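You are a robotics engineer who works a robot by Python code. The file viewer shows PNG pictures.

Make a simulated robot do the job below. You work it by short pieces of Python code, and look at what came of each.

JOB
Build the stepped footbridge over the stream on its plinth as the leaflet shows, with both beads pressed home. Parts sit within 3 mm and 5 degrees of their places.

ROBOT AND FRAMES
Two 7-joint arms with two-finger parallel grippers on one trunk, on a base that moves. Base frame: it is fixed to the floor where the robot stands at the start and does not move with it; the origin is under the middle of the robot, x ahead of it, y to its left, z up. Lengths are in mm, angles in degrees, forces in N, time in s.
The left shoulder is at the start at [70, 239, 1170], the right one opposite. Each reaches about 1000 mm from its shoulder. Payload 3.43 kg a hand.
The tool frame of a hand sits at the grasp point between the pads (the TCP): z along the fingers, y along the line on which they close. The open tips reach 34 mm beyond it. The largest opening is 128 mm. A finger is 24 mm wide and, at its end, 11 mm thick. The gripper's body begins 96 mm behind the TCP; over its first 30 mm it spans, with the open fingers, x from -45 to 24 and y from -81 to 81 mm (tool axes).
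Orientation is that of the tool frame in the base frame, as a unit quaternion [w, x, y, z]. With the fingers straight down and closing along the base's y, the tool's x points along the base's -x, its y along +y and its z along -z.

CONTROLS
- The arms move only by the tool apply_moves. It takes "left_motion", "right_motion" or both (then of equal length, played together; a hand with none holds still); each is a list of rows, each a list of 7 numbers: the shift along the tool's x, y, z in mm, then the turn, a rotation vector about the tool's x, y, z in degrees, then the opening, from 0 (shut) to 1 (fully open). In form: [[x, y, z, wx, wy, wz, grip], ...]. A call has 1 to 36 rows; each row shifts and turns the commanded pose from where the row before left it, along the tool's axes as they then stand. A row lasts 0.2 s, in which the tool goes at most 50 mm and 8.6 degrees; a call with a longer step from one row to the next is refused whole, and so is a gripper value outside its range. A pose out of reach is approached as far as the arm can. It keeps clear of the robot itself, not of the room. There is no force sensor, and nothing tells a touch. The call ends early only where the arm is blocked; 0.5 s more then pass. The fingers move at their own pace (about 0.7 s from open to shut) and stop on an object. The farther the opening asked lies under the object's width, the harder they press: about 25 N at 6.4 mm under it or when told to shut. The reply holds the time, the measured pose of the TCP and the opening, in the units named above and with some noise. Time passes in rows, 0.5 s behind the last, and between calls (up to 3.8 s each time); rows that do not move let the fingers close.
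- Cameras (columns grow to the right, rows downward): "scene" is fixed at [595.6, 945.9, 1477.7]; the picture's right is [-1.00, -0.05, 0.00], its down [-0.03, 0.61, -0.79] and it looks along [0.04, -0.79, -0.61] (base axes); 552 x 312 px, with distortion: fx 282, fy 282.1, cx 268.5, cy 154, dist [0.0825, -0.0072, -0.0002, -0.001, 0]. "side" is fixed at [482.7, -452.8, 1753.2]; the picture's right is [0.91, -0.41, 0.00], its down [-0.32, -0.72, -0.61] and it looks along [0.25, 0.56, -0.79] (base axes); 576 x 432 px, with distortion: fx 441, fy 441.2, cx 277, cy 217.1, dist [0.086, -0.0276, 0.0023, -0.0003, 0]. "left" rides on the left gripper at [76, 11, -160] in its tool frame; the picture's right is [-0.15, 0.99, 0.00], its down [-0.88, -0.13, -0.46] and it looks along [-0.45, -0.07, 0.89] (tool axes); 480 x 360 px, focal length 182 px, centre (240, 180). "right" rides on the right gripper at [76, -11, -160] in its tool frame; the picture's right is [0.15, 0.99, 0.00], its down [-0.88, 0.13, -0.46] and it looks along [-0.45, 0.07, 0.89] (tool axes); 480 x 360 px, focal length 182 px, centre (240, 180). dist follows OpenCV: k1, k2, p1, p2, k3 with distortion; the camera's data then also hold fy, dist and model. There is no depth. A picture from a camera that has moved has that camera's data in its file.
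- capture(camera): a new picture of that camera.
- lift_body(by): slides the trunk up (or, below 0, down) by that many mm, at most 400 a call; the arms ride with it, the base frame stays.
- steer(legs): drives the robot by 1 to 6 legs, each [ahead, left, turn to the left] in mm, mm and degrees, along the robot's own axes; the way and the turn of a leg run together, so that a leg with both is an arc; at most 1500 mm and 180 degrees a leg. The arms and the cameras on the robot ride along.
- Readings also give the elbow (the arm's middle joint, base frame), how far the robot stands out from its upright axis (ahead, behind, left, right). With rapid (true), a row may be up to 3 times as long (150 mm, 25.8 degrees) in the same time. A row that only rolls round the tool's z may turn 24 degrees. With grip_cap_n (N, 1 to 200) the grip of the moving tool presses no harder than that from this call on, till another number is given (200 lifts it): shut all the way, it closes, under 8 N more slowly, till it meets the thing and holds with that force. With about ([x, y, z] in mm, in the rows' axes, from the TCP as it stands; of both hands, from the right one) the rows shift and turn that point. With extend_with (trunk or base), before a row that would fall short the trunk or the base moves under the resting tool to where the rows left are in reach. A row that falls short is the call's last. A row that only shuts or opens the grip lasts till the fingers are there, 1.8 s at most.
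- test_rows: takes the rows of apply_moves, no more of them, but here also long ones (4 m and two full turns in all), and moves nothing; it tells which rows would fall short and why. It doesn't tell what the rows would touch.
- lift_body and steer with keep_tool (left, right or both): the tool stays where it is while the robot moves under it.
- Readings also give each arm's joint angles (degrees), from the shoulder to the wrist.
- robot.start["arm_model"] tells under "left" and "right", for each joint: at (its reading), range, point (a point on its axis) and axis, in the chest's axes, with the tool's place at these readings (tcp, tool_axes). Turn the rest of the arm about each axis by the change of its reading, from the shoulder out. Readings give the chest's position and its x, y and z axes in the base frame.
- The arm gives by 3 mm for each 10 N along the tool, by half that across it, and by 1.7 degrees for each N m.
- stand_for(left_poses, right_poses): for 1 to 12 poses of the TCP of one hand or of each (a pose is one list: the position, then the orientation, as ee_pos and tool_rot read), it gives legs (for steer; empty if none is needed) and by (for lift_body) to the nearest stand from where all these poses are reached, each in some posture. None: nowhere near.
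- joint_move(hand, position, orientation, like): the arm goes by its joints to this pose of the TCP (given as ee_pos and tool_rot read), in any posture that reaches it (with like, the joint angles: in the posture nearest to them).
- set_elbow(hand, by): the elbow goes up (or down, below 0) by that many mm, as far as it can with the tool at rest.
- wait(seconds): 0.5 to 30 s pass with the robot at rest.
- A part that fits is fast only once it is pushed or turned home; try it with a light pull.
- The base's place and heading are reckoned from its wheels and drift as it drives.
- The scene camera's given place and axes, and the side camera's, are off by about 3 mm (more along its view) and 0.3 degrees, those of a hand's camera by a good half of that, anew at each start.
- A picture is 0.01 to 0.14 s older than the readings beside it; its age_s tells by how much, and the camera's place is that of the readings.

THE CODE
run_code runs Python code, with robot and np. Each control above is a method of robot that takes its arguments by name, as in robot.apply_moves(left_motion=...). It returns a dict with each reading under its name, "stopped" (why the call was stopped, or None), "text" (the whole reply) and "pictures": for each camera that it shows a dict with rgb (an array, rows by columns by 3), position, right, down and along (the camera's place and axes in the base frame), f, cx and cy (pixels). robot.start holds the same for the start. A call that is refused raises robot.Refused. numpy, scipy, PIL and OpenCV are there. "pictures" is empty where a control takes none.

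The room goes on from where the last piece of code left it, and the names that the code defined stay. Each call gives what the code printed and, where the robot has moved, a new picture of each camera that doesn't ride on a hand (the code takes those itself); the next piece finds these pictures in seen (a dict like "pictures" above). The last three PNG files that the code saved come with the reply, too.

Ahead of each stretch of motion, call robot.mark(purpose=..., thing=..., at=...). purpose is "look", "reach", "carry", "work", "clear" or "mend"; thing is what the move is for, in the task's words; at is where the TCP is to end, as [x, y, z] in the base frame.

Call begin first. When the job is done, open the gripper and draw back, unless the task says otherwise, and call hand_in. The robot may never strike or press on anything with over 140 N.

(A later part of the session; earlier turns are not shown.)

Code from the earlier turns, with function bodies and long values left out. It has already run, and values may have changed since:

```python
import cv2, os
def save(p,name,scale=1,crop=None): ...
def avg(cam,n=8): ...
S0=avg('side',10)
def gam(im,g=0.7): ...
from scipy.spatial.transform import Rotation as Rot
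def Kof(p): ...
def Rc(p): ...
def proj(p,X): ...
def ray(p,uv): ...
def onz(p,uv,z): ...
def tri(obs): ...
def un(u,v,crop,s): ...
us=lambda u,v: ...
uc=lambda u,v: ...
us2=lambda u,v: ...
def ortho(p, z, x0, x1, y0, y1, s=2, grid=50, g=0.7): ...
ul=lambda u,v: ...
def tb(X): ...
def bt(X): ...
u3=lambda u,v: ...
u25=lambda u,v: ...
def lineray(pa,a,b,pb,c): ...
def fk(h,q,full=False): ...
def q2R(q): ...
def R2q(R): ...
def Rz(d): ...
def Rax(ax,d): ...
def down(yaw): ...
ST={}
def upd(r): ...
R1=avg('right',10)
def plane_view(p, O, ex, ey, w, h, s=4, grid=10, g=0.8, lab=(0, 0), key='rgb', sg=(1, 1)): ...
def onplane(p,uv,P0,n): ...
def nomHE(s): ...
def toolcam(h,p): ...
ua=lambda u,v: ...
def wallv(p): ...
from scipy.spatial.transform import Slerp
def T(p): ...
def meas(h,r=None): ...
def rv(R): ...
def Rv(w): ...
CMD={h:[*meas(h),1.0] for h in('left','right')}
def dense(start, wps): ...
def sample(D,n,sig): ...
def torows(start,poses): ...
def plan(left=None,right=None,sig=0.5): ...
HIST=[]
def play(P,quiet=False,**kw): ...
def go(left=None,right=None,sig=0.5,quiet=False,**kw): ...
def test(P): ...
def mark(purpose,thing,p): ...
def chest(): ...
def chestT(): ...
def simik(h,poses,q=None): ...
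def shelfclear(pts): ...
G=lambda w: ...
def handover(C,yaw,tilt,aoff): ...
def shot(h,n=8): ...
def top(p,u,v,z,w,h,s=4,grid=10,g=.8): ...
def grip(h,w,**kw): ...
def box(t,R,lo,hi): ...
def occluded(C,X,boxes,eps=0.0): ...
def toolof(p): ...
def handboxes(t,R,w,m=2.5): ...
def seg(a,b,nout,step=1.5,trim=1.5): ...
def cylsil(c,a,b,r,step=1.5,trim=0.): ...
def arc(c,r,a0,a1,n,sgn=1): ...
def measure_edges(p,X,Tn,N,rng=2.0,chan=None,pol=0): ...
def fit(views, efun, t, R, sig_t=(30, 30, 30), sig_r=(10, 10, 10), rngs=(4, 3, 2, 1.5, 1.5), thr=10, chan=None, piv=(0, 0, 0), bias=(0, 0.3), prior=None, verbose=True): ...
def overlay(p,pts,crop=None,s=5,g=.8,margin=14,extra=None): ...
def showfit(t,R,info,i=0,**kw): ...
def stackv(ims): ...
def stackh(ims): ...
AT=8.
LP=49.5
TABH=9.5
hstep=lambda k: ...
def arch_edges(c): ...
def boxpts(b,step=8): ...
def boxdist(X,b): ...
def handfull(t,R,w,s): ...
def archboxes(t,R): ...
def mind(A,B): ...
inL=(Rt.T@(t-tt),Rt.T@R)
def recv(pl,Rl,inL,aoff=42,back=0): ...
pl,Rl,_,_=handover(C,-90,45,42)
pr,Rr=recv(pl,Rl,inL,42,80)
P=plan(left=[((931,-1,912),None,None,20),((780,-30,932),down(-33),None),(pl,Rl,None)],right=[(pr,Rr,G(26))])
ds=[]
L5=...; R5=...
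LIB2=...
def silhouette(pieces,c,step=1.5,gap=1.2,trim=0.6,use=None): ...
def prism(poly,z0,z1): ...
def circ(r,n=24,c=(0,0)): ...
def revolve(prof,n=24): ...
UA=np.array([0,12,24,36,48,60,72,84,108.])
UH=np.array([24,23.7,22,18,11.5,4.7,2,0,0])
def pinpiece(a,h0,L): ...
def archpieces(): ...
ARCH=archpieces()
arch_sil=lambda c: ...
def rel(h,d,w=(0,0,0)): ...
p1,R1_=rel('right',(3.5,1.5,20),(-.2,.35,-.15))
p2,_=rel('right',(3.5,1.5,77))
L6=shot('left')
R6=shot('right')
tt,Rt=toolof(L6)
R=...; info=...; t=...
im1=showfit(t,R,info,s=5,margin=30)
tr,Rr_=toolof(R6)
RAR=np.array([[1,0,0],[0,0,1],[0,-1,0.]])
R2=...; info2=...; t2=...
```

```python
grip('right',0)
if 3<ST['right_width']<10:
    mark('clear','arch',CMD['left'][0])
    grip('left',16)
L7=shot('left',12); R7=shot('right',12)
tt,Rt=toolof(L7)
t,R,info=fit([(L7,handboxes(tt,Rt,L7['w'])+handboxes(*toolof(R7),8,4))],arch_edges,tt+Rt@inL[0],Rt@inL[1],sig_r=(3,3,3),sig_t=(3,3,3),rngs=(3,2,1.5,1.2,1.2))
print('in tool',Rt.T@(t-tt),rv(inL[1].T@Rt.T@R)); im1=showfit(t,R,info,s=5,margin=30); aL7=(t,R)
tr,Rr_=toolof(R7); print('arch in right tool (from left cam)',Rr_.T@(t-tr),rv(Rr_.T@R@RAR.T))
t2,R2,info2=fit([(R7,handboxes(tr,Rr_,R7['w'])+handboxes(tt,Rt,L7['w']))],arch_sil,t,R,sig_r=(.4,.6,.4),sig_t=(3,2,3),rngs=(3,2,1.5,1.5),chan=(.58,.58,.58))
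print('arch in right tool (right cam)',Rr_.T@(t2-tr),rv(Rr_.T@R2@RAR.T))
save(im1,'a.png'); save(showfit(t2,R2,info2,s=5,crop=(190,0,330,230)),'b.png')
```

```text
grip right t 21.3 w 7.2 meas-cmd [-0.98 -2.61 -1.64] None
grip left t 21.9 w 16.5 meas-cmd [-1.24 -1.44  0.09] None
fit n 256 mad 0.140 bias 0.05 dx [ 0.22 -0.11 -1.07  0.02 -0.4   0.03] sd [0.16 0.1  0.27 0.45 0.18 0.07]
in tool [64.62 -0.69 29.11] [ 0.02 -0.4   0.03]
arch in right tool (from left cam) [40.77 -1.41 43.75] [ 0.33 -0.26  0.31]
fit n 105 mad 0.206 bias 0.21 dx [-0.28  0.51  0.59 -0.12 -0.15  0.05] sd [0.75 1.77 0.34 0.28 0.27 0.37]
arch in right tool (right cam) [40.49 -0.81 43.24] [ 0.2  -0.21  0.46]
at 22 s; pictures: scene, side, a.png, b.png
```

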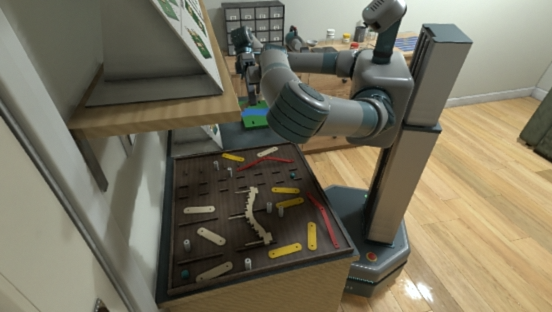

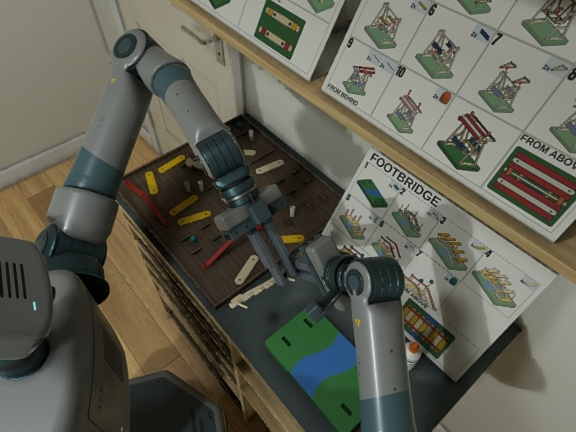

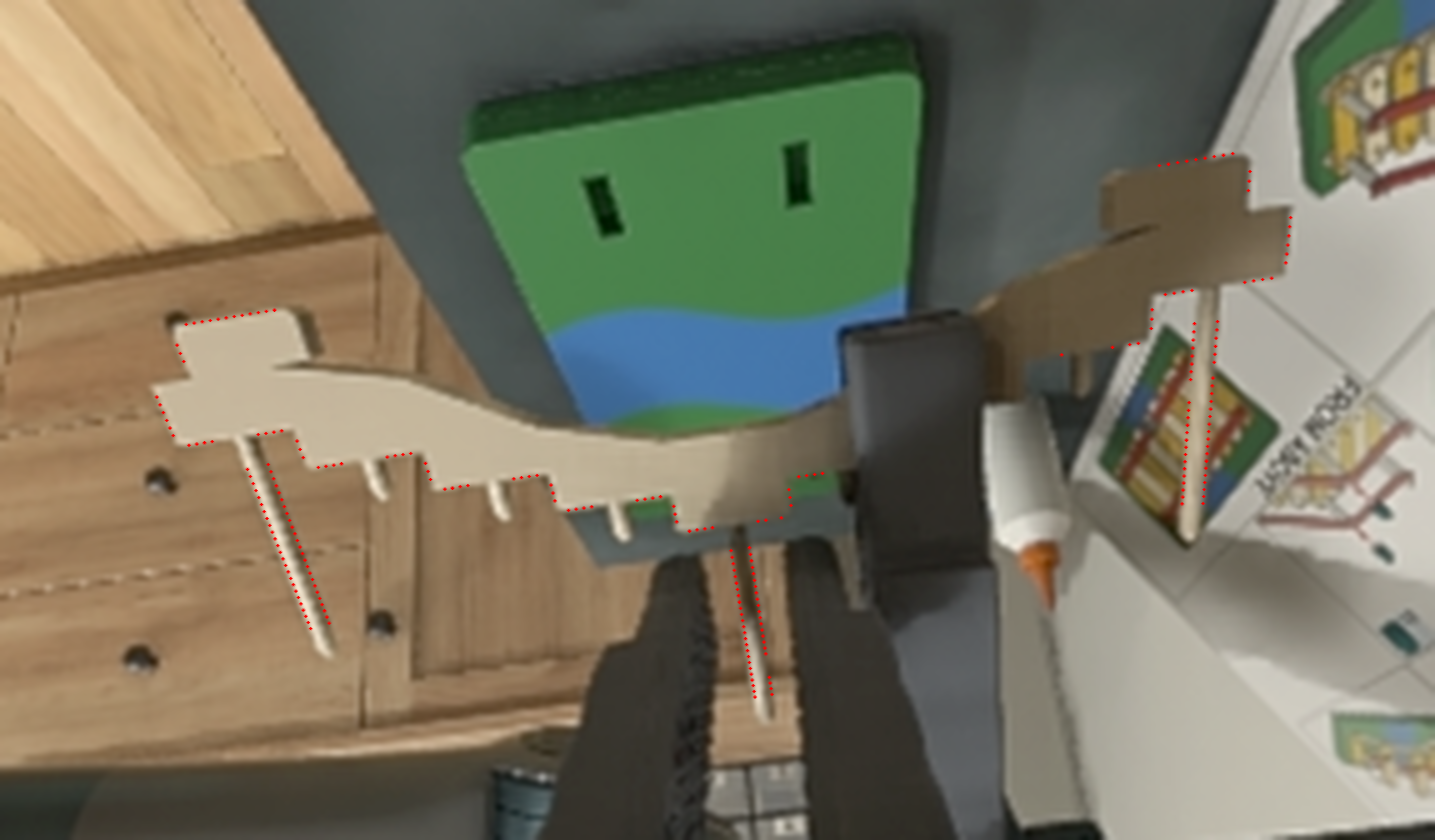

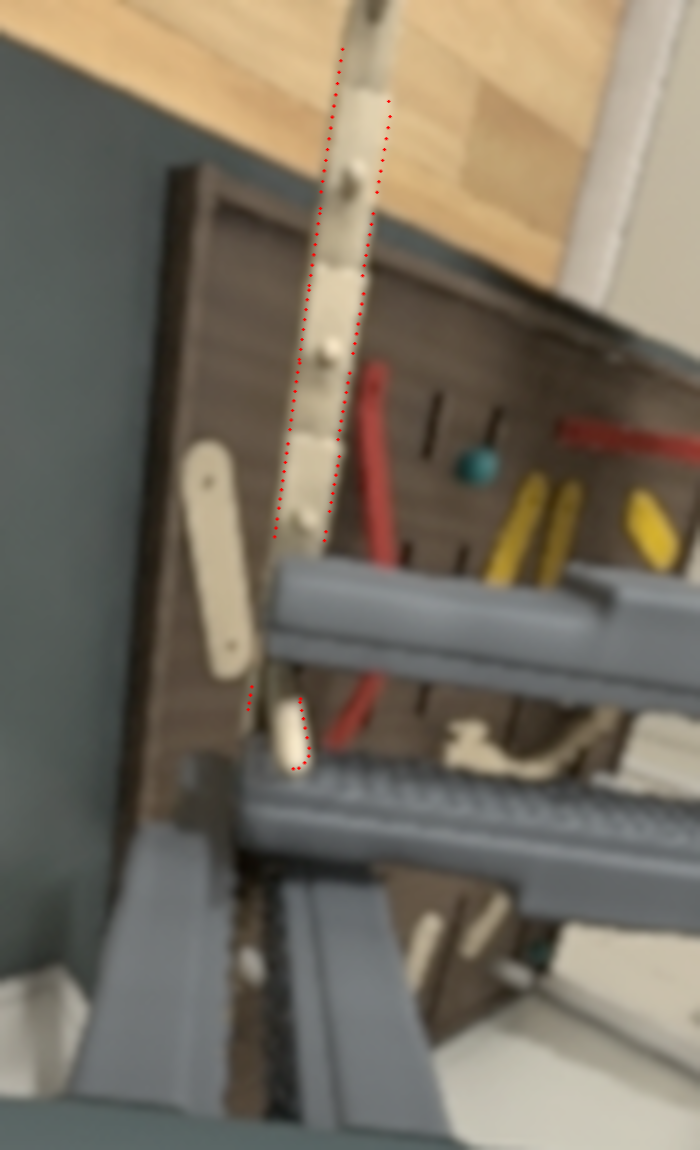

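```python
PD=dict(hw=71.,hl=118.,sw=8.6,sl=24.6,r=9.)
def plinth_edges(c,slots=True,outline=True):
    o=[];hw,hl,sw,sl,r=[PD[k] for k in('hw','hl','sw','sl','r')]
    def add(E,ch): o.append(np.c_[E,np.tile(ch,(len(E),1))])
    g=(-.5,1,-.3)
    if outline:
        for s in(-1,1):
            for y0,y1 in((-hl+r,-44),(44,hl-r)): add(seg((s*hw,y0,0),(s*hw,y1,0),(s,0,0),2),(-.35,.9,-.35))
            add(seg((-hw+r,s*hl,0),(hw-r,s*hl,0),(0,s,0),2),(-.35,.9,-.35))
    if slots:
        for x in(-32,32):
            for y in(-88,88):
                for s in(-1,1):
                    add(seg((x+s*sw/2,y-sl/2,0),(x+s*sw/2,y+sl/2,0),(-s,0,0),1.2,2),(.45,.8,.4)); add(seg((x-sw/2,y+s*sl/2,0),(x+sw/2,y+s*sl/2,0),(0,-s,0),.8,2),(.45,.8,.4))
    return np.concatenate(o)
def groupres(info,i=0):
    p,X,q,n,w=info['M'][i]; e=info['raw'][i]
    for nm,k in(('long+',np.abs(X[:,0]-PD['hw'])<.01),('long-',np.abs(X[:,0]+PD['hw'])<.01),('end+',np.abs(X[:,1]-PD['hl'])<.01),('end-',np.abs(X[:,1]+PD['hl'])<.01),
      ('slot w',np.abs(np.abs(np.abs(X[:,0])-32)-PD['sw']/2)<.01),('slot l',np.abs(np.abs(np.abs(X[:,1])-88)-PD['sl']/2)<.01)):
        if k.sum(): print('  %s n=%d model-meas %.2f'%(nm,k.sum(),np.median(e[k])),end=';')
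    print()
S0t=T(S0); R1t=T(R1); R1t.update(hand='right',w=128.3)
aB=archboxes(*aL7); aB=[(t,R,lo-2,hi+2) for t,R,lo,hi in aB]
ims=[]
for nm,p,bx in(('S0',S0t,[]),('R1',R1t,handboxes(*toolof(R1t),128.3)),('L7',L7,handboxes(*toolof(L7),16)+aB+handboxes(*toolof(R7),8)),('R5',R5,handboxes(*toolof(R5),27)),('R7',R7,handboxes(*toolof(R7),8))):
    t,R,info=fit([(p,bx)],plinth_edges,[623,-386,844],np.eye(3),sig_t=(5,5,4),sig_r=(.3,.3,1),bias=(0,.01),thr=4)
    print(nm,t,rv(R)); groupres(info); ims.append(showfit(t,R,info,s=4))
save(stackh(ims[:3]),'a.png')
```

```text
fit n 405 mad 0.129 bias 0.00 dx [ 0.6   0.   -1.07 -0.02  0.04  0.13] sd [0.51 0.34 1.57 0.27 0.27 0.11]
S0 [ 623.6  -386.    842.93] [-0.02  0.04  0.13]
  long+ n=62 model-meas 0.35;  long- n=56 model-meas -1.05;  end+ n=60 model-meas 0.06;  end- n=52 model-meas -0.17;  slot w n=135 model-meas -0.08;  slot l n=40 model-meas -0.06;
fit n 211 mad 0.151 bias 0.00 dx [-1.88  2.5   3.17  0.02  0.01  0.38] sd [0.69 0.26 1.4  0.3  0.29 0.3 ]
R1 [ 621.12 -383.5   847.17] [0.02 0.01 0.38]
  long+ n=22 model-meas 0.09;  long- n=41 model-meas -0.51;  end+ n=60 model-meas -0.10;  slot w n=68 model-meas -0.30;  slot l n=20 model-meas -0.22;
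fit n 221 mad 0.124 bias 0.00 dx [-0.34  0.2  -5.25 -0.03 -0.05  0.24] sd [0.58 0.74 0.81 0.26 0.27 0.38]
L7 [ 622.66 -385.8   838.75] [-0.03 -0.05  0.24]
  long+ n=31 model-meas -0.02;  long- n=31 model-meas 0.17;  end+ n=60 model-meas -0.04;  end- n=11 model-meas -0.12;  slot w n=68 model-meas -0.23;  slot l n=20 model-meas -0.20;
fit n 220 mad 0.123 bias 0.00 dx [-0.07 -0.64 -3.16 -0.04  0.02  0.29] sd [0.33 0.43 1.03 0.29 0.29 0.22]
R5 [ 622.93 -386.64  840.84] [-0.04  0.02  0.29]
  long+ n=41 model-meas 0.09;  long- n=31 model-meas 0.11;  end+ n=60 model-meas -0.06;  slot w n=68 model-meas -0.51;  slot l n=20 model-meas -0.26;
fit n 202 mad 0.189 bias 0.00 dx [ 0.1  -0.19 -2.64  0.01  0.01  0.25] sd [0.4  0.22 0.75 0.29 0.29 0.25]
R7 [ 623.1  -386.19  841.36] [0.01 0.01 0.25]
  long+ n=31 model-meas 0.09;  long- n=23 model-meas 0.14;  end+ n=60 model-meas -0.21;  slot w n=68 model-meas -0.28;  slot l n=20 model-meas -0.23;
at 22 s; pictures: a.png
```

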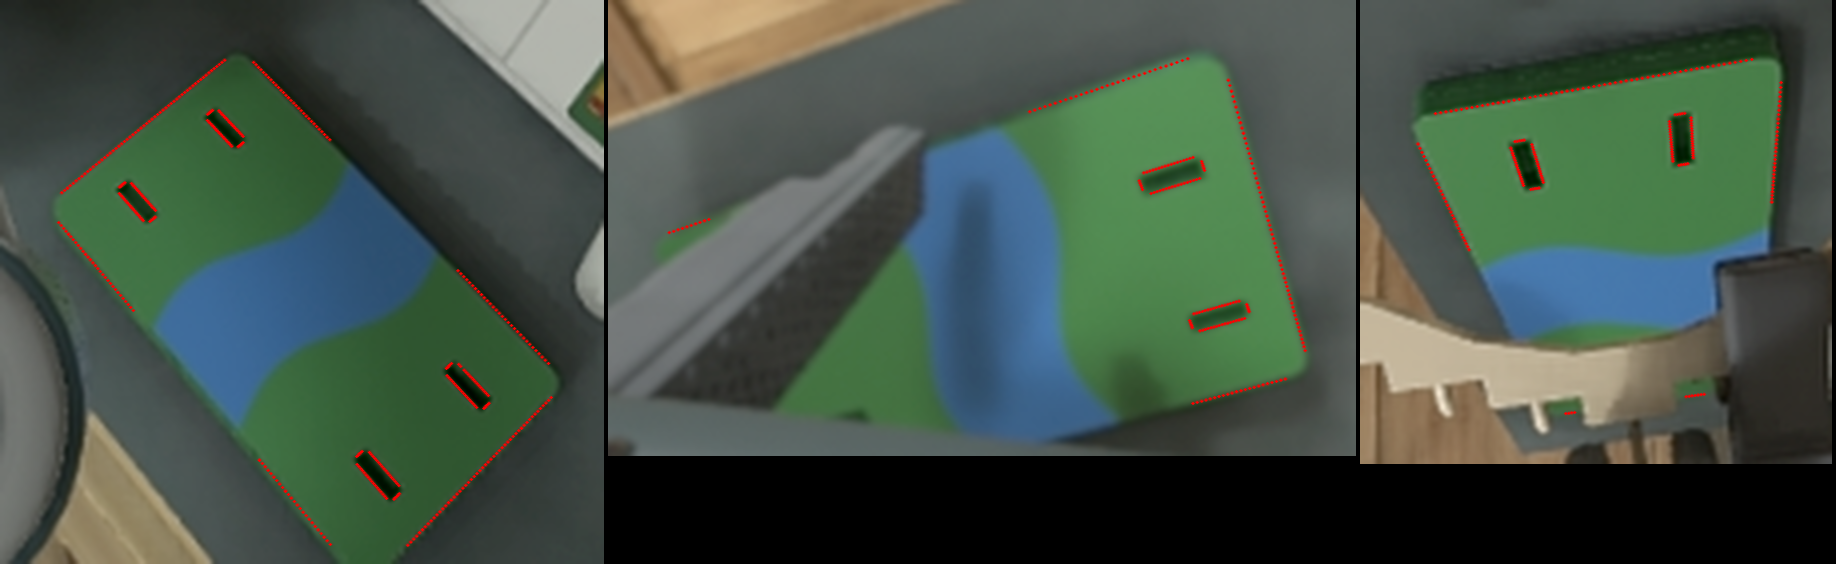

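```python
def rebase(h,last=4):
    H=[x for x in HIST if x[0]==h][-last:]
    dR=Rv(np.mean([rv(x[5]@x[3].T) for x in H],0)); c=np.mean([x[2] for x in H],0); m=np.mean([x[4] for x in H],0)
    f=lambda p:m+dR@(p-c)
    for i,x in enumerate(HIST):
        if x[0]==h: HIST[i]=(h,x[1],f(x[2]),dR@x[3],x[4],x[5])
    print('rebase',h,f(CMD[h][0])-CMD[h][0],rv(dR)); CMD[h][0]=f(CMD[h][0]); CMD[h][1]=dR@CMD[h][1]
rebase('right'); rebase('left')
inR=(np.array([40.5,0,43.5]),Rv([0,-.25,0])@RAR)
PLt,PLR=np.array([623.,-386,843]),Rz(.25)
def tool_for(tpart,Rpart,inh): Rt=Rpart@inh[1].T; return tpart-Rt@inh[0],Rt
RAup=np.array([[0,0,1],[1,0,0],[0,1,0.]])   # arch a->+v, h->z, n->+u
ph,Rh=tool_for(PLt+PLR@[32,0,18],PLR@RAup,inR); print(ph,Rh)
pb,_=rel('left',(0,0,-45))
mark('clear','arch',pb); go(left=[(pb,None,None,25)])
P=plan(right=[((680,-330,975),Slerp([0,1],Rot.from_matrix([CMD['right'][1],Rh]))(.35).as_matrix(),None),(ph+[0,0,35],Rh,None),(ph,None,None,15)])
HL=handfull(*CMD['left'][:2],16,1); ds=[];zs=[]
for b,Rb,g in P['right']:
    A=archboxes(b+Rb@inR[0],Rb@inR[1]); X=np.concatenate([boxpts(a) for a in A]); zs.append((round(X[:,2].min()),round(X[:,0].max())))
    ds.append(round(mind(A+handfull(b,Rb,8,-1),HL)))
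print(ds);print(zs);print(test(P)); o=simik('right',P['right']); print(o[-1][0],o[-1][1][3])
```

```text
rebase right [-1.27 -2.89 -1.44] [-0.1   0.27 -0.3 ]
rebase left [-1.32 -0.86  1.34] [-0.04  0.1   0.06]
[ 655.18 -426.55  904.32] [[-0.  1. -0.]
 [ 1.  0.  0.]
 [ 0.  0. -1.]]
left t 23.2 n 4 cmd [ 628.7  -197.8  1059.35] meas-cmd [ 0.31 -0.2  -0.55] rot [ 0.04  0.16 -0.01] w 16.5 elbow [ 642.  306. 1195.] q [-41.5, 120.0, 73.0, 134.2, 117.2, -48.0, 10.2] chest z 1020.2
[23, 34, 50, 63, 68, 67, 62, 58, 56, 57, 62, 71, 82, 94, 95, 91, 89, 89]
[(951, 735), (945, 739), (937, 743), (930, 745), (923, 747), (916, 745), (910, 739), (905, 731), (900, 722), (896, 712), (893, 702), (890, 690), (888, 678), (887, 666), (879, 660), (865, 659), (854, 659), (852, 659)]
every row is in reach
[ 95.94  22.24 -79.52  99.64 -82.17 101.39 -37.65] [ 429.72 -669.07 1068.52]
at 23 s; pictures: scene, side
```

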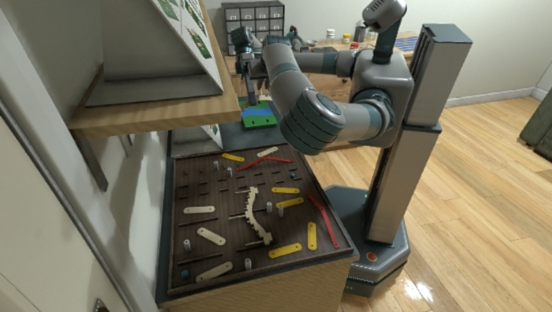

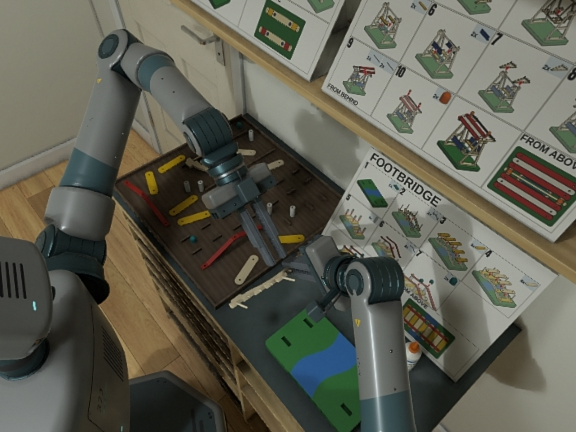

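```python
GLUE=box((757,-487,822),np.eye(3),(-22,-22,0),(22,22,115))
ds=[round(mind(archboxes(b+Rb@inR[0],Rb@inR[1])+handfull(b,Rb,8,-1),[GLUE])) for b,Rb,g in P['right']]; print(ds)
if min(ds)>15:
    mark('carry','arch',ph-[0,0,18]); play(P)
    L8=shot('left',12); R8=shot('right',16); S8=T(avg('side',10))
    save(stackh([cv2.resize(gam(x['rgb'],.8)[0:240,120:360],None,fx=4,fy=4,interpolation=cv2.INTER_CUBIC) for x in(L8,R8)]),'a.png')
```

```text
[117, 107, 97, 94, 97, 103, 88, 73, 58, 48, 43, 46, 57, 66, 64, 64, 64, 63]
right t 27.1 n 18 cmd [ 655.18 -426.55  904.32] meas-cmd [1.02 0.14 0.48] rot [ 0.21 -0.23  0.03] w 7.2 elbow [ 424. -669. 1083.] q [98.8, 23.1, -83.1, 100.4, -80.0, 98.1, -37.9] chest z 1020.2
at 27 s; pictures: scene, side, a.png
```

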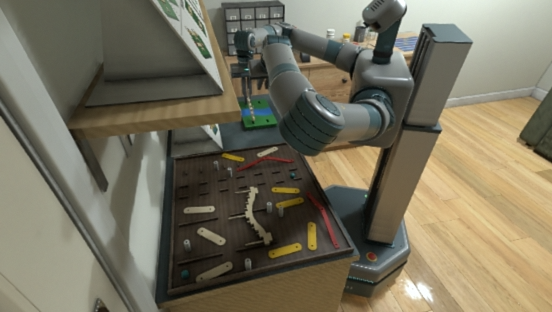

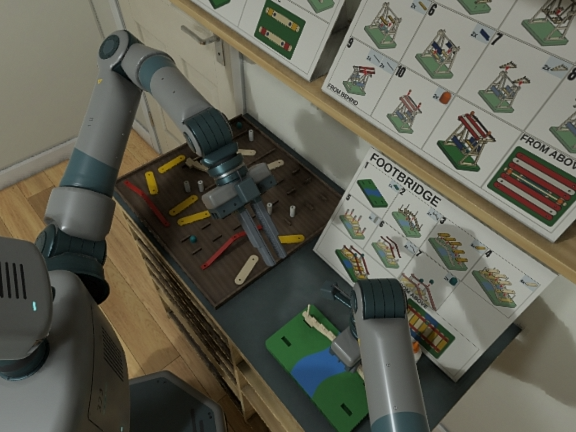

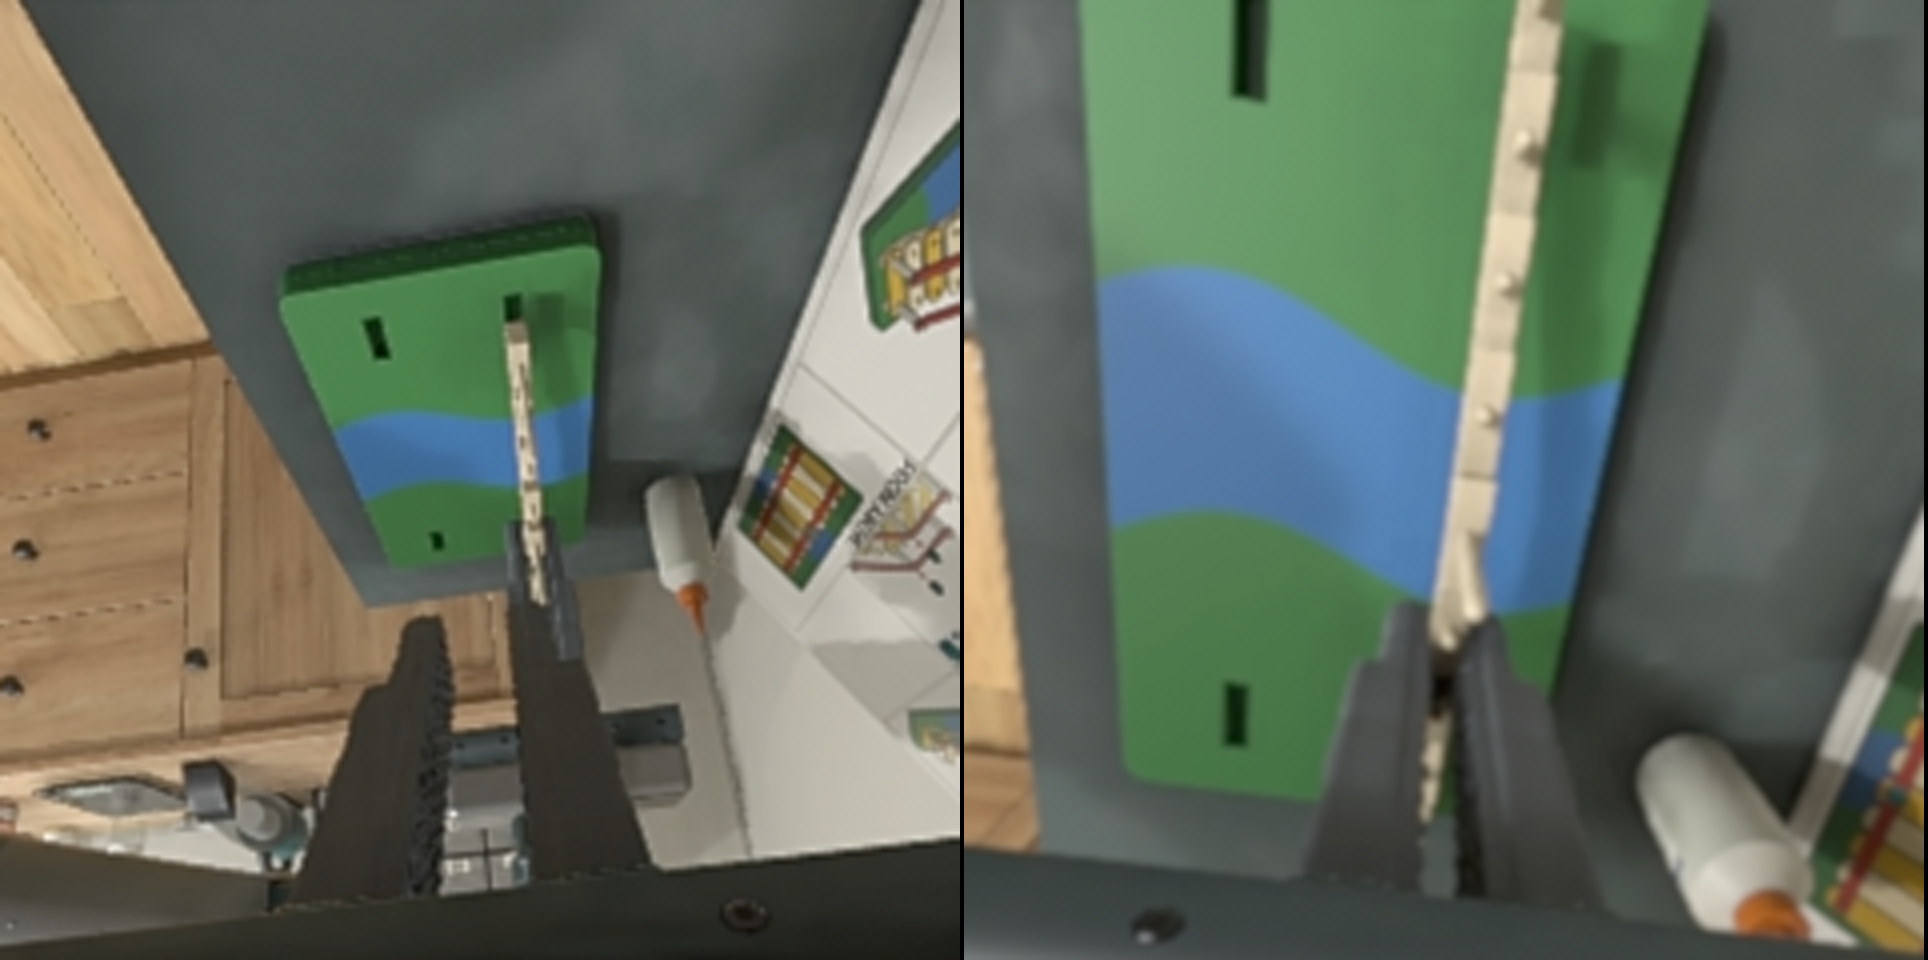

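```python
def relcam(p,t,R):
    q=dict(p); q['position']=R.T@(p['position']-t); M=Rc(p)@R; q['right'],q['down'],q['along']=M; return q
def grow(B,m): return [(t,R,lo-m,hi+m) for t,R,lo,hi in B]
def relboxes(B,t0,R0): return [(R0.T@(t-t0),R0.T@R,lo,hi) for t,R,lo,hi in B]
tr,Rr_=toolof(R8); aw=(tr+Rr_@inR[0],Rr_@inR[1])
HR=handboxes(tr,Rr_,7.2,3); HLb=handboxes(*toolof(L8),16.5)
for hw,hl in((71,118),(70.5,117),(70,116),(70,117),(70,118),(71,117)):
    PD.update(hw=hw,hl=hl,sw=8.2,sl=24.2)
    for nm,p,bx in(('R8',R8,HR+grow(archboxes(*aw),3)),('L8',L8,HLb+HR+grow(archboxes(*aw),4))):
        t,R,info=fit([(p,bx)],plinth_edges,[623,-386,843],Rz(.25),sig_t=(5,5,4),sig_r=(.3,.3,1),bias=(0,.2),thr=4,verbose=False)
        print(hw,hl,nm,t,rv(R),'mad %.3f b %.2f'%(info['mad'],info['bias'])); groupres(info)
```

```text
71 118 R8 [ 622.99 -380.48  844.23] [-0.1  -0.07  0.36] mad 0.200 b 0.19
  long+ n=34 model-meas 0.08;  long- n=51 model-meas 0.51;  end- n=25 model-meas -0.17;  slot w n=53 model-meas -0.09;  slot l n=15 model-meas -0.22;
71 118 L8 [ 622.99 -383.6   838.7 ] [-0.03 -0.02  0.15] mad 0.118 b 0.04
  long+ n=62 model-meas 0.07;  long- n=62 model-meas 0.24;  end+ n=60 model-meas -0.07;  end- n=38 model-meas 0.03;  slot w n=64 model-meas -0.02;  slot l n=20 model-meas -0.08;
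70.5 117 R8 [ 623.09 -380.57  844.85] [-0.03 -0.07  0.31] mad 0.202 b 0.26
  long+ n=34 model-meas -0.02;  long- n=49 model-meas 0.30;  end- n=25 model-meas -0.47;  slot w n=53 model-meas -0.09;  slot l n=15 model-meas -0.11;
70.5 117 L8 [ 623.2  -381.6   840.07] [-0.04  0.02  0.16] mad 0.112 b 0.07
  long+ n=60 model-meas 0.08;  long- n=60 model-meas 0.15;  end+ n=60 model-meas -0.11;  end- n=38 model-meas -0.06;  slot w n=64 model-meas -0.00;  slot l n=20 model-meas -0.11;
70 116 R8 [ 623.22 -380.66  845.51] [ 0.08 -0.04  0.26] mad 0.122 b 0.30
  long+ n=34 model-meas -0.13;  long- n=50 model-meas 0.05;  end- n=25 model-meas -0.83;  slot w n=53 model-meas -0.10;  slot l n=15 model-meas 0.06;
70 116 L8 [ 623.38 -379.57  841.42] [-0.05  0.01  0.16] mad 0.113 b 0.09
  long+ n=60 model-meas 0.07;  long- n=60 model-meas 0.06;  end+ n=59 model-meas -0.15;  end- n=38 model-meas -0.16;  slot w n=64 model-meas 0.03;  slot l n=25 model-meas -0.13;
70 117 R8 [ 623.18 -380.64  845.37] [ 0.12 -0.05  0.25] mad 0.126 b 0.30
  long+ n=34 model-meas -0.16;  long- n=49 model-meas 0.03;  end- n=25 model-meas -0.34;  slot w n=53 model-meas -0.10;  slot l n=15 model-meas 0.03;
70 117 L8 [ 623.34 -380.57  841.07] [0.07 0.03 0.14] mad 0.081 b 0.09
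  long+ n=60 model-meas 0.03;  long- n=60 model-meas 0.03;  end+ n=59 model-meas -0.12;  end- n=38 model-meas 0.01;  slot w n=64 model-meas 0.02;  slot l n=20 model-meas -0.10;
70 118 R8 [ 623.15 -380.63  845.23] [ 0.2  -0.05  0.23] mad 0.114 b 0.29
  long+ n=34 model-meas -0.18;  long- n=51 model-meas -0.01;  end- n=25 model-meas 0.11;  slot w n=53 model-meas -0.11;  slot l n=15 model-meas -0.05;
70 118 L8 [ 623.27 -381.49  840.71] [ 0.2  -0.01  0.11] mad 0.087 b 0.08
  long+ n=62 model-meas -0.01;  long- n=62 model-meas -0.01;  end+ n=59 model-meas -0.04;  end- n=38 model-meas 0.15;  slot w n=64 model-meas 0.01;  slot l n=20 model-meas -0.05;
71 117 R8 [ 622.8  -381.46  843.49] [ 0.03 -0.13  0.3 ] mad 0.278 b 0.22
  long+ n=34 model-meas -0.11;  long- n=50 model-meas 0.42;  end- n=25 model-meas -0.58;  slot w n=55 model-meas -0.08;  slot l n=12 model-meas -0.14;
71 117 L8 [ 623.05 -382.59  839.09] [-0.15  0.01  0.17] mad 0.145 b 0.05
  long+ n=60 model-meas 0.12;  long- n=60 model-meas 0.27;  end+ n=60 model-meas -0.12;  end- n=38 model-meas -0.12;  slot w n=64 model-meas -0.01;  slot l n=20 model-meas -0.11;
at 27 s; pictures: none, as the robot has not moved
```

```python
PD.update(hw=70,hl=117.6,sw=8.2,sl=24.2)
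armR=[box(tr,Rr_,(-70,-90,-400),(110,90,-90))]
REL={}
for nm,p,bx in(('S0',S0t,[]),('S8',S8,armR+HR+grow(archboxes(*aw),4)+[box((650,-470,1150),np.eye(3),(-300,-300,-60),(70,90,60))]),('R1',R1t,handboxes(*toolof(R1t),128.3)),('L7',L7,handboxes(*toolof(L7),16)+aB+handboxes(*toolof(R7),8)),('R5',R5,handboxes(*toolof(R5),27)),('R7',R7,handboxes(*toolof(R7),8)),('R8',R8,HR+grow(archboxes(*aw),3)),('L8',L8,HLb+HR+grow(archboxes(*aw),4))):
    t,R,info=fit([(p,bx)],plinth_edges,[623,-383,843],Rz(.2),sig_t=(5,5,4),sig_r=(.2,.2,.4),bias=(0.1,.2),thr=4,verbose=False)
    print(nm,t,rv(R),'mad %.3f b %.2f'%(info['mad'],info['bias']),info['n'],info['sd'][:3]); REL[nm]=(t,R,info)
V8={nm:relcam(p,*REL[nm][:2]) for nm,p in(('R8',R8),('L8',L8),('S8',S8))}
t0,R0=REL['R8'][:2]; a0=(R0.T@(aw[0]-t0),R0.T@aw[1]); print('prior',a0[0],rv(a0[1]@RAup.T))
HRr=relboxes(HR+armR,t0,R0); HLr=relboxes(HLb,*REL['L8'][:2])
vs={'R8':(V8['R8'],relboxes(HR,t0,R0)),'L8':(V8['L8'],HRr+HLr),'S8':(V8['S8'],HRr)}
for ks in(['R8'],['L8'],['S8'],['R8','L8','S8']):
    t,R,info=fit([vs[k] for k in ks],arch_sil,*a0,sig_t=(3,3,3),sig_r=(.3,.5,.4),rngs=(3,2,1.5,1.5),chan=(.7,.2,.4),bias=(.1,.2)); print(ks,t,rv(R@RAup.T))
save(stackh([showfit(t,R,info,i,s=s) for i,s in((0,4),(1,8),(2,10))]),'a.png')
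```

```text
S0 [ 623.44 -386.12  843.54] [0.   0.01 0.13] mad 0.077 b 0.00 348 [0.49 0.33 1.5 ]
numpy/_core/fromnumeric.py:3860: RuntimeWarning: Mean of empty slice.
  return _methods._mean(a, axis=axis, dtype=dtype,
numpy/_core/_methods.py:144: RuntimeWarning: invalid value encountered in scalar divide
  ret = ret.dtype.type(ret / rcount)
S8 [ 623. -383.  843.] [0.  0.  0.2] mad nan b 0.10 0 [5. 5. 4.]
R1 [ 621.53 -383.54  846.41] [0.01 0.   0.24] mad 0.136 b 0.22 181 [0.61 0.25 1.2 ]
L7 [ 622.76 -384.17  840.54] [-0.   -0.02  0.23] mad 0.087 b 0.15 213 [0.42 0.7  0.75]
R5 [ 622.65 -387.6   842.75] [-0.02  0.01  0.39] mad 0.073 b 0.28 212 [0.3  0.38 0.91]
R7 [ 622.84 -386.74  843.39] [ 0.02 -0.01  0.32] mad 0.142 b 0.19 196 [0.33 0.21 0.63]
R8 [ 623.15 -380.58  845.22] [ 0.09 -0.03  0.25] mad 0.100 b 0.31 175 [0.14 0.23 0.44]
L8 [ 623.3  -381.26  840.82] [0.1  0.   0.14] mad 0.092 b 0.09 301 [0.24 1.08 1.02]
prior [32.68 -4.52 16.39] [ 0.18 -0.11  0.14]
fit n 150 mad 0.074 bias 0.41 dx [-0.23  2.17 -1.47  0.05 -0.31  0.05] sd [0.72 2.08 0.19 0.23 0.12 0.37]
['R8'] [31.21 -4.76 18.56] [ 0.23 -0.07 -0.17]
fit n 191 mad 0.165 bias 0.19 dx [-1.5   1.89 -1.49 -0.08 -0.16  0.04] sd [2.12 2.15 0.3  0.29 0.21 0.39]
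['L8'] [31.19 -6.04 18.27] [ 0.21 -0.19 -0.01]
fit n 0 mad nan bias 0.10 dx [0. 0. 0. 0. 0. 0.] sd [3.  3.  3.  0.3 0.5 0.4]
['S8'] [32.68 -4.52 16.39] [ 0.18 -0.11  0.14]
fit n 329 mad 0.139 bias 0.29 dx [ 0.38  4.16 -1.62  0.07 -0.32  0.06] sd [0.65 0.83 0.16 0.22 0.11 0.36]
['R8', 'L8', 'S8'] [31.05 -4.16 20.55] [ 0.24 -0.05 -0.17]
Traceback (most recent call last):
  File "code28", line 14, in <module>
    save(stackh([showfit(t,R,info,i,s=s) for i,s in((0,4),(1,8),(2,10))]),'a.png')
                 ~~~~~~~^^^^^^^^^^^^^^^^
ValueError: zero-size array to reduction operation minimum which has no identity
at 27 s; pictures: none, as the robot has not moved
```

```python
def arch_top(c):
    E=[np.c_[arch_sil(c),np.tile((.7,.2,.4),(len(arch_sil(c)),1))]]
    for k in range(-4,5):
        for s in(-1,1):
            if (k==0 or np.sign(k)==s) and abs(k)<4:
                a=24*k+12*s
                e=seg((a,hstep(k),-4),(a,hstep(k),4),(s,0,0),.25,2)
                E.append(np.c_[e,np.tile((.58,.58,.58),(len(e),1))])
    return np.concatenate(E)
save(stackh([overlay(V8['R8'],[np.concatenate([np.array([[24*k+s*12,hstep(k),n] for s in(-1,1) for n in(-4,4)]+[[24*k,hstep(k)+(LP if k%4==0 else 8),0]]) for k in range(-4,5)])@R.T+t],crop=(215,y0,285,y0+85),s=12,g=1.3) for y0 in(0,85)]),'a.png')
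save(gam(S8['rgb'],.8),'b.png',9,(260,290,380,432))
```

```text
at 27 s; pictures: a.png, b.png
```

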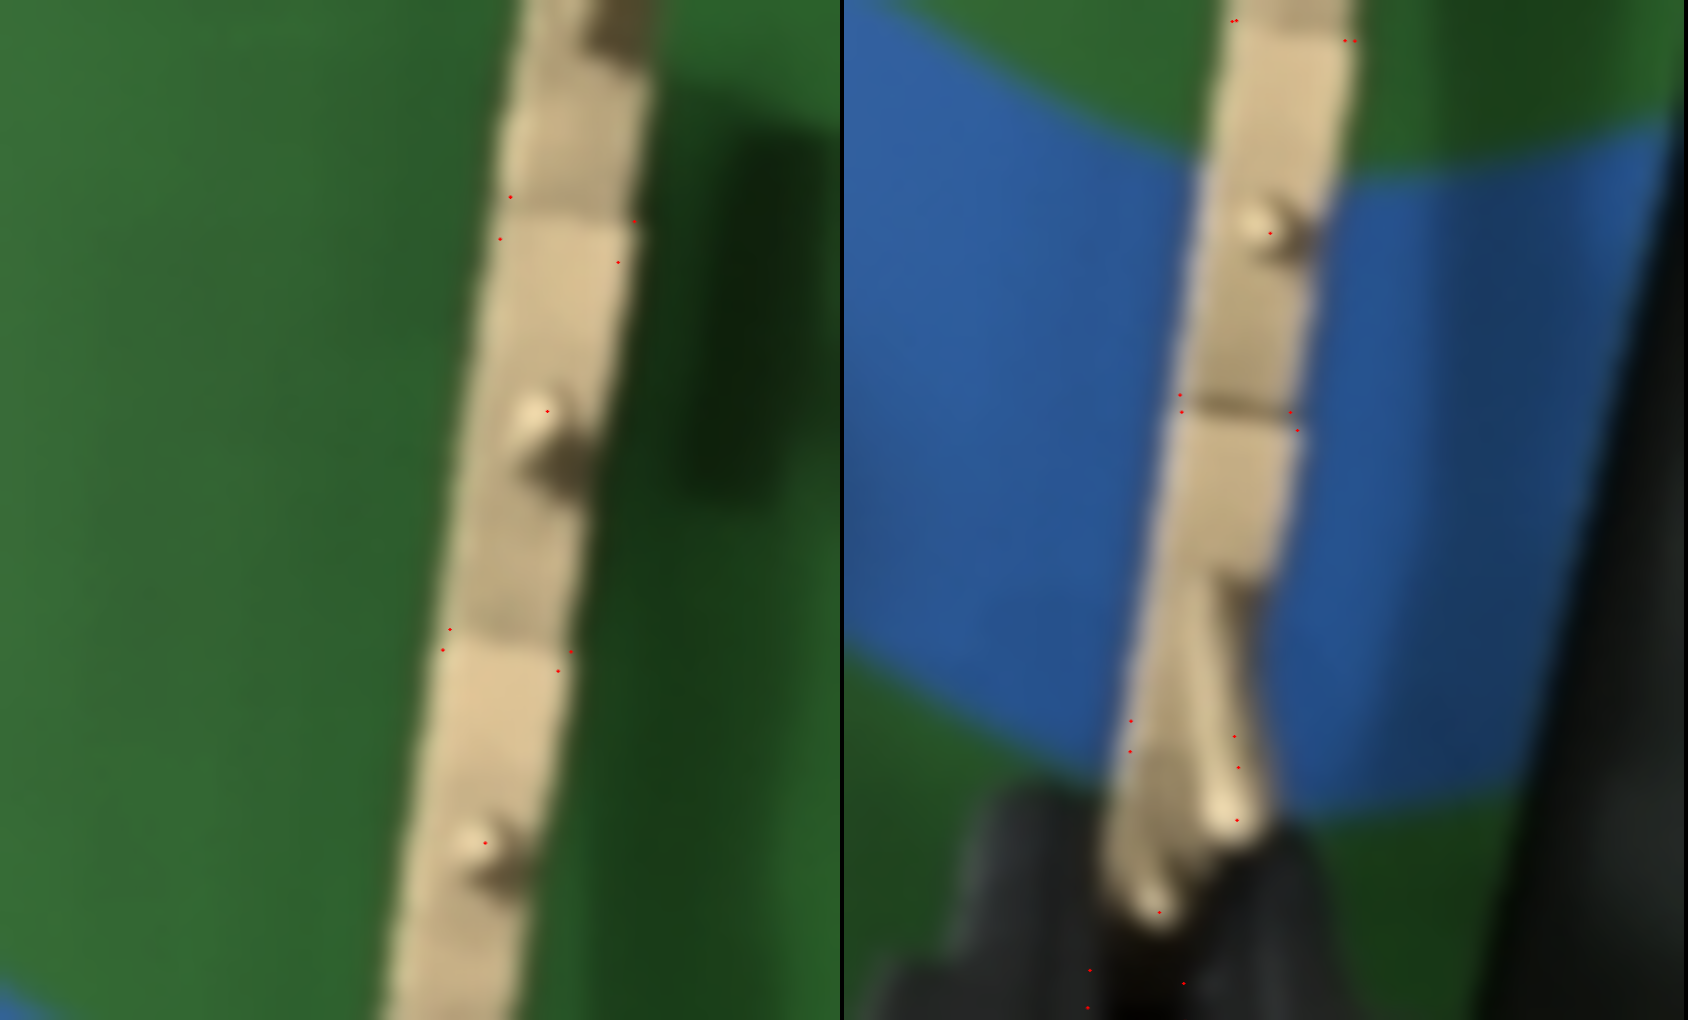

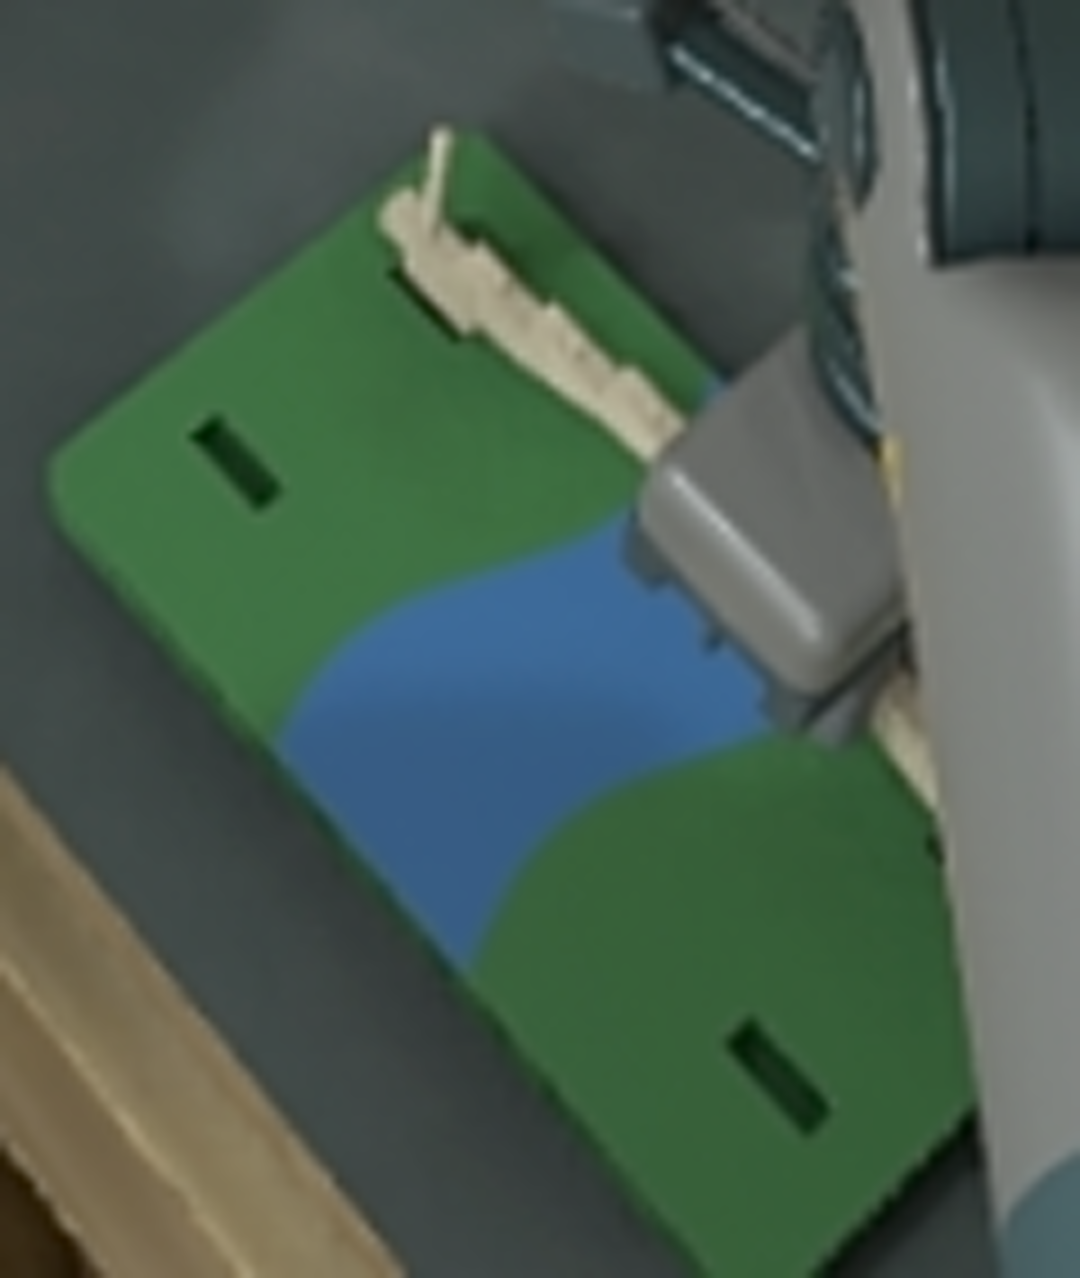

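```python
PL_S=REL['S0'][:2]
V8['S8']=relcam(S8,*PL_S)
vs['S8']=(V8['S8'],relboxes(grow(handfull(tr,Rr_,8,-1),6),t0,R0))
for ks in(['R8'],['S8'],['R8','S8'],['R8','L8','S8']):
    t,R,info=fit([vs[k] for k in ks],arch_top if 'R8' in ks else arch_sil,np.array([31.1,-4.3,19.5]),Rv([.2,0,-.1])@RAup,sig_t=(3,3,3),sig_r=(.3,.4,.4),rngs=(2,1.5,1.2,1.2),chan=(.7,.2,.4),bias=(.1,.2),thr=5); print(ks,t,rv(R@RAup.T))
save(stackh([showfit(t,R,info,i,s=s) for i,s in((0,4),(1,8),(2,10))]),'a.png')
tc,Rtc=toolof(dict(V8['R8'])); print('in hand',Rtc.T@(t-tc),rv(Rtc.T@R@RAR.T),'tool in plinth',tc,rv(Rtc@down(-90).T))
```

```text
fit n 224 mad 0.085 bias 0.35 dx [-0.27 -0.04 -0.03  0.05 -0.13  0.03] sd [0.21 0.81 0.17 0.24 0.12 0.33]
['R8'] [31.07 -4.56 19.46] [ 0.23  0.05 -0.23]
fit n 101 mad 0.111 bias -0.02 dx [ 0.1   0.12  0.13  0.02  0.07 -0.05] sd [0.9  2.69 1.05 0.28 0.32 0.36]
['S8'] [31.23 -4.2  19.62] [ 0.15  0.02 -0.03]
fit n 356 mad 0.156 bias 0.19 dx [-0.21 -0.13 -0.19  0.27 -0.21 -0.05] sd [0.2  0.69 0.16 0.22 0.12 0.33]
['R8', 'S8'] [30.91 -4.51 19.37] [ 0.15  0.27 -0.31]
fit n 606 mad 0.146 bias 0.18 dx [-0.15 -0.33 -0.18  0.25 -0.17  0.05] sd [0.14 0.28 0.15 0.21 0.11 0.22]
['R8', 'L8', 'S8'] [30.92 -4.44 19.17] [ 0.25  0.25 -0.27]
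in hand [40.6  -1.76 40.72] [ 0.36 -0.17  0.41] tool in plinth [ 32.7  -45.35  59.59] [ 0.43 -0.11  0.14]
at 27 s; pictures: a.png
```

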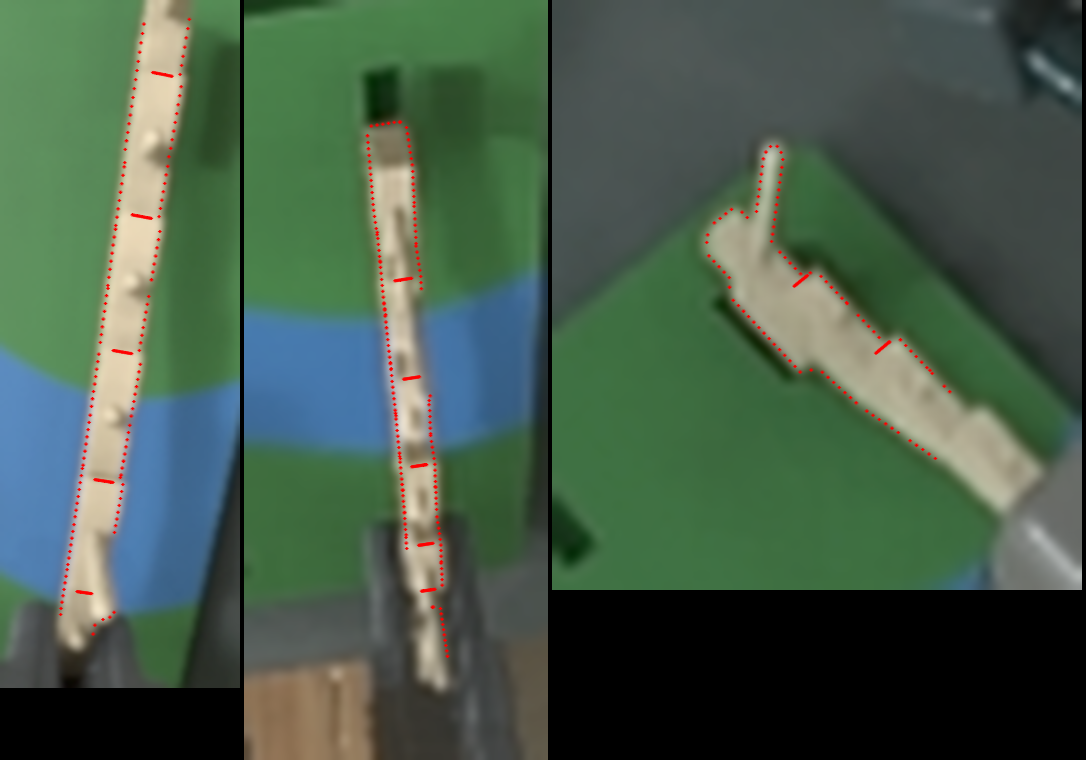

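```python
def delta(h,cur,tgt,piv_tool):
    # cur,tgt: part pose in plinth frame; piv_tool: part origin in the tool frame
    p,R,_=CMD[h]; dR=PLR@tgt[1]@cur[1].T@PLR.T; o=p+R@piv_tool
    return o+PLR@(tgt[0]-cur[0])+dR@(p-o),dR@R
cur=(np.array([31.0,-4.45,19.3]),Rv([.23,.15,-.2])@RAup)
p1,Rg=delta('right',cur,(np.array([32,0,11.8]),RAup),inR[0])
go(right=[(p1,Rg,None,5)])
def archcheck(guess,xslot,others=[]):
    Lx=shot('left',10); Rx=shot('right',14); Sx=T(avg('side',8))
    tr,Rr_=toolof(Rx); aw=(tr+Rr_@[40.6,-1.7,40.7],Rr_@inR[1]); HR=handboxes(tr,Rr_,Rx['w'],3); HLb=handboxes(*toolof(Lx),Lx['w'])
    rel_={}
    for nm,p,bx,g0 in(('R',Rx,HR+grow(archboxes(*aw),3),REL['R8']),('L',Lx,HLb+HR+grow(archboxes(*aw),4),REL['L8'])):
        ob=[(g0[0]+g0[1]@t,g0[1]@R,lo-3,hi+3) for t,R,lo,hi in others]
        t,R,info=fit([(p,bx+ob)],plinth_edges,g0[0],g0[1],sig_t=(3,3,3),sig_r=(.2,.2,.4),bias=(0.1,.2),thr=4,verbose=False); rel_[nm]=(t,R); print(nm,'plinth',t,rv(R),'mad %.2f'%info['mad'])
    t0,R0=rel_['R']; HRr=relboxes(HR,t0,R0); FR=relboxes(grow(handfull(tr,Rr_,8,-1),6),t0,R0); PB=[box((0,0,0),np.eye(3),(-70,-118,-16),(70,118,-.3))]+grow(others,2)
    vs={'R':(relcam(Rx,t0,R0),HRr+PB),'L':(relcam(Lx,*rel_['L']),HRr+relboxes(HLb,*rel_['L'])+PB),'S':(relcam(Sx,*PL_S),FR+PB)}
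    for ks in(['R'],['R','L','S']):
        t,R,info=fit([vs[k] for k in ks],arch_top,np.array(guess,float),RAup,sig_t=(3,3,3),sig_r=(.3,.4,.4),rngs=(2.5,2,1.5,1.2,1.2),bias=(.1,.2),thr=5,verbose=False); print(ks,t,rv(R@RAup.T),'sd',info['sd'][:6],'mad %.2f'%info['mad'])
    ims=[showfit(t,R,info,i,s=s) for i,s in((0,4),(1,8),(2,10)) if len(info['M'][i][1])]
    save(stackh(ims),'a.png'); return t,R,(Lx,Rx,Sx)
t,R,ph9=archcheck([32,0,11.8],32)
```

```text
right t 28.2 n 4 cmd [ 656.19 -421.92  896.99] meas-cmd [ 2.11 -0.52  1.01] rot [ 0.44 -0.08 -0.17] w 7.2 elbow [ 427. -669. 1081.] q [98.2, 22.7, -83.4, 100.6, -80.7, 97.5, -37.4] chest z 1020.2
R plinth [ 622.85 -380.89  845.95] [ 0.17 -0.04  0.35] mad 0.12
L plinth [ 623.26 -381.2   840.71] [0.17 0.01 0.12] mad 0.09
['R'] [32.5  -0.26 11.1 ] [ 0.02  0.05 -0.27] sd [0.21 0.81 0.17 0.23 0.12 0.33] mad 0.08
['R', 'L', 'S'] [32.38 -0.06 10.81] [ 0.18  0.19 -0.34] sd [0.13 0.27 0.15 0.21 0.11 0.21] mad 0.16
at 28 s; pictures: scene, side, a.png
```

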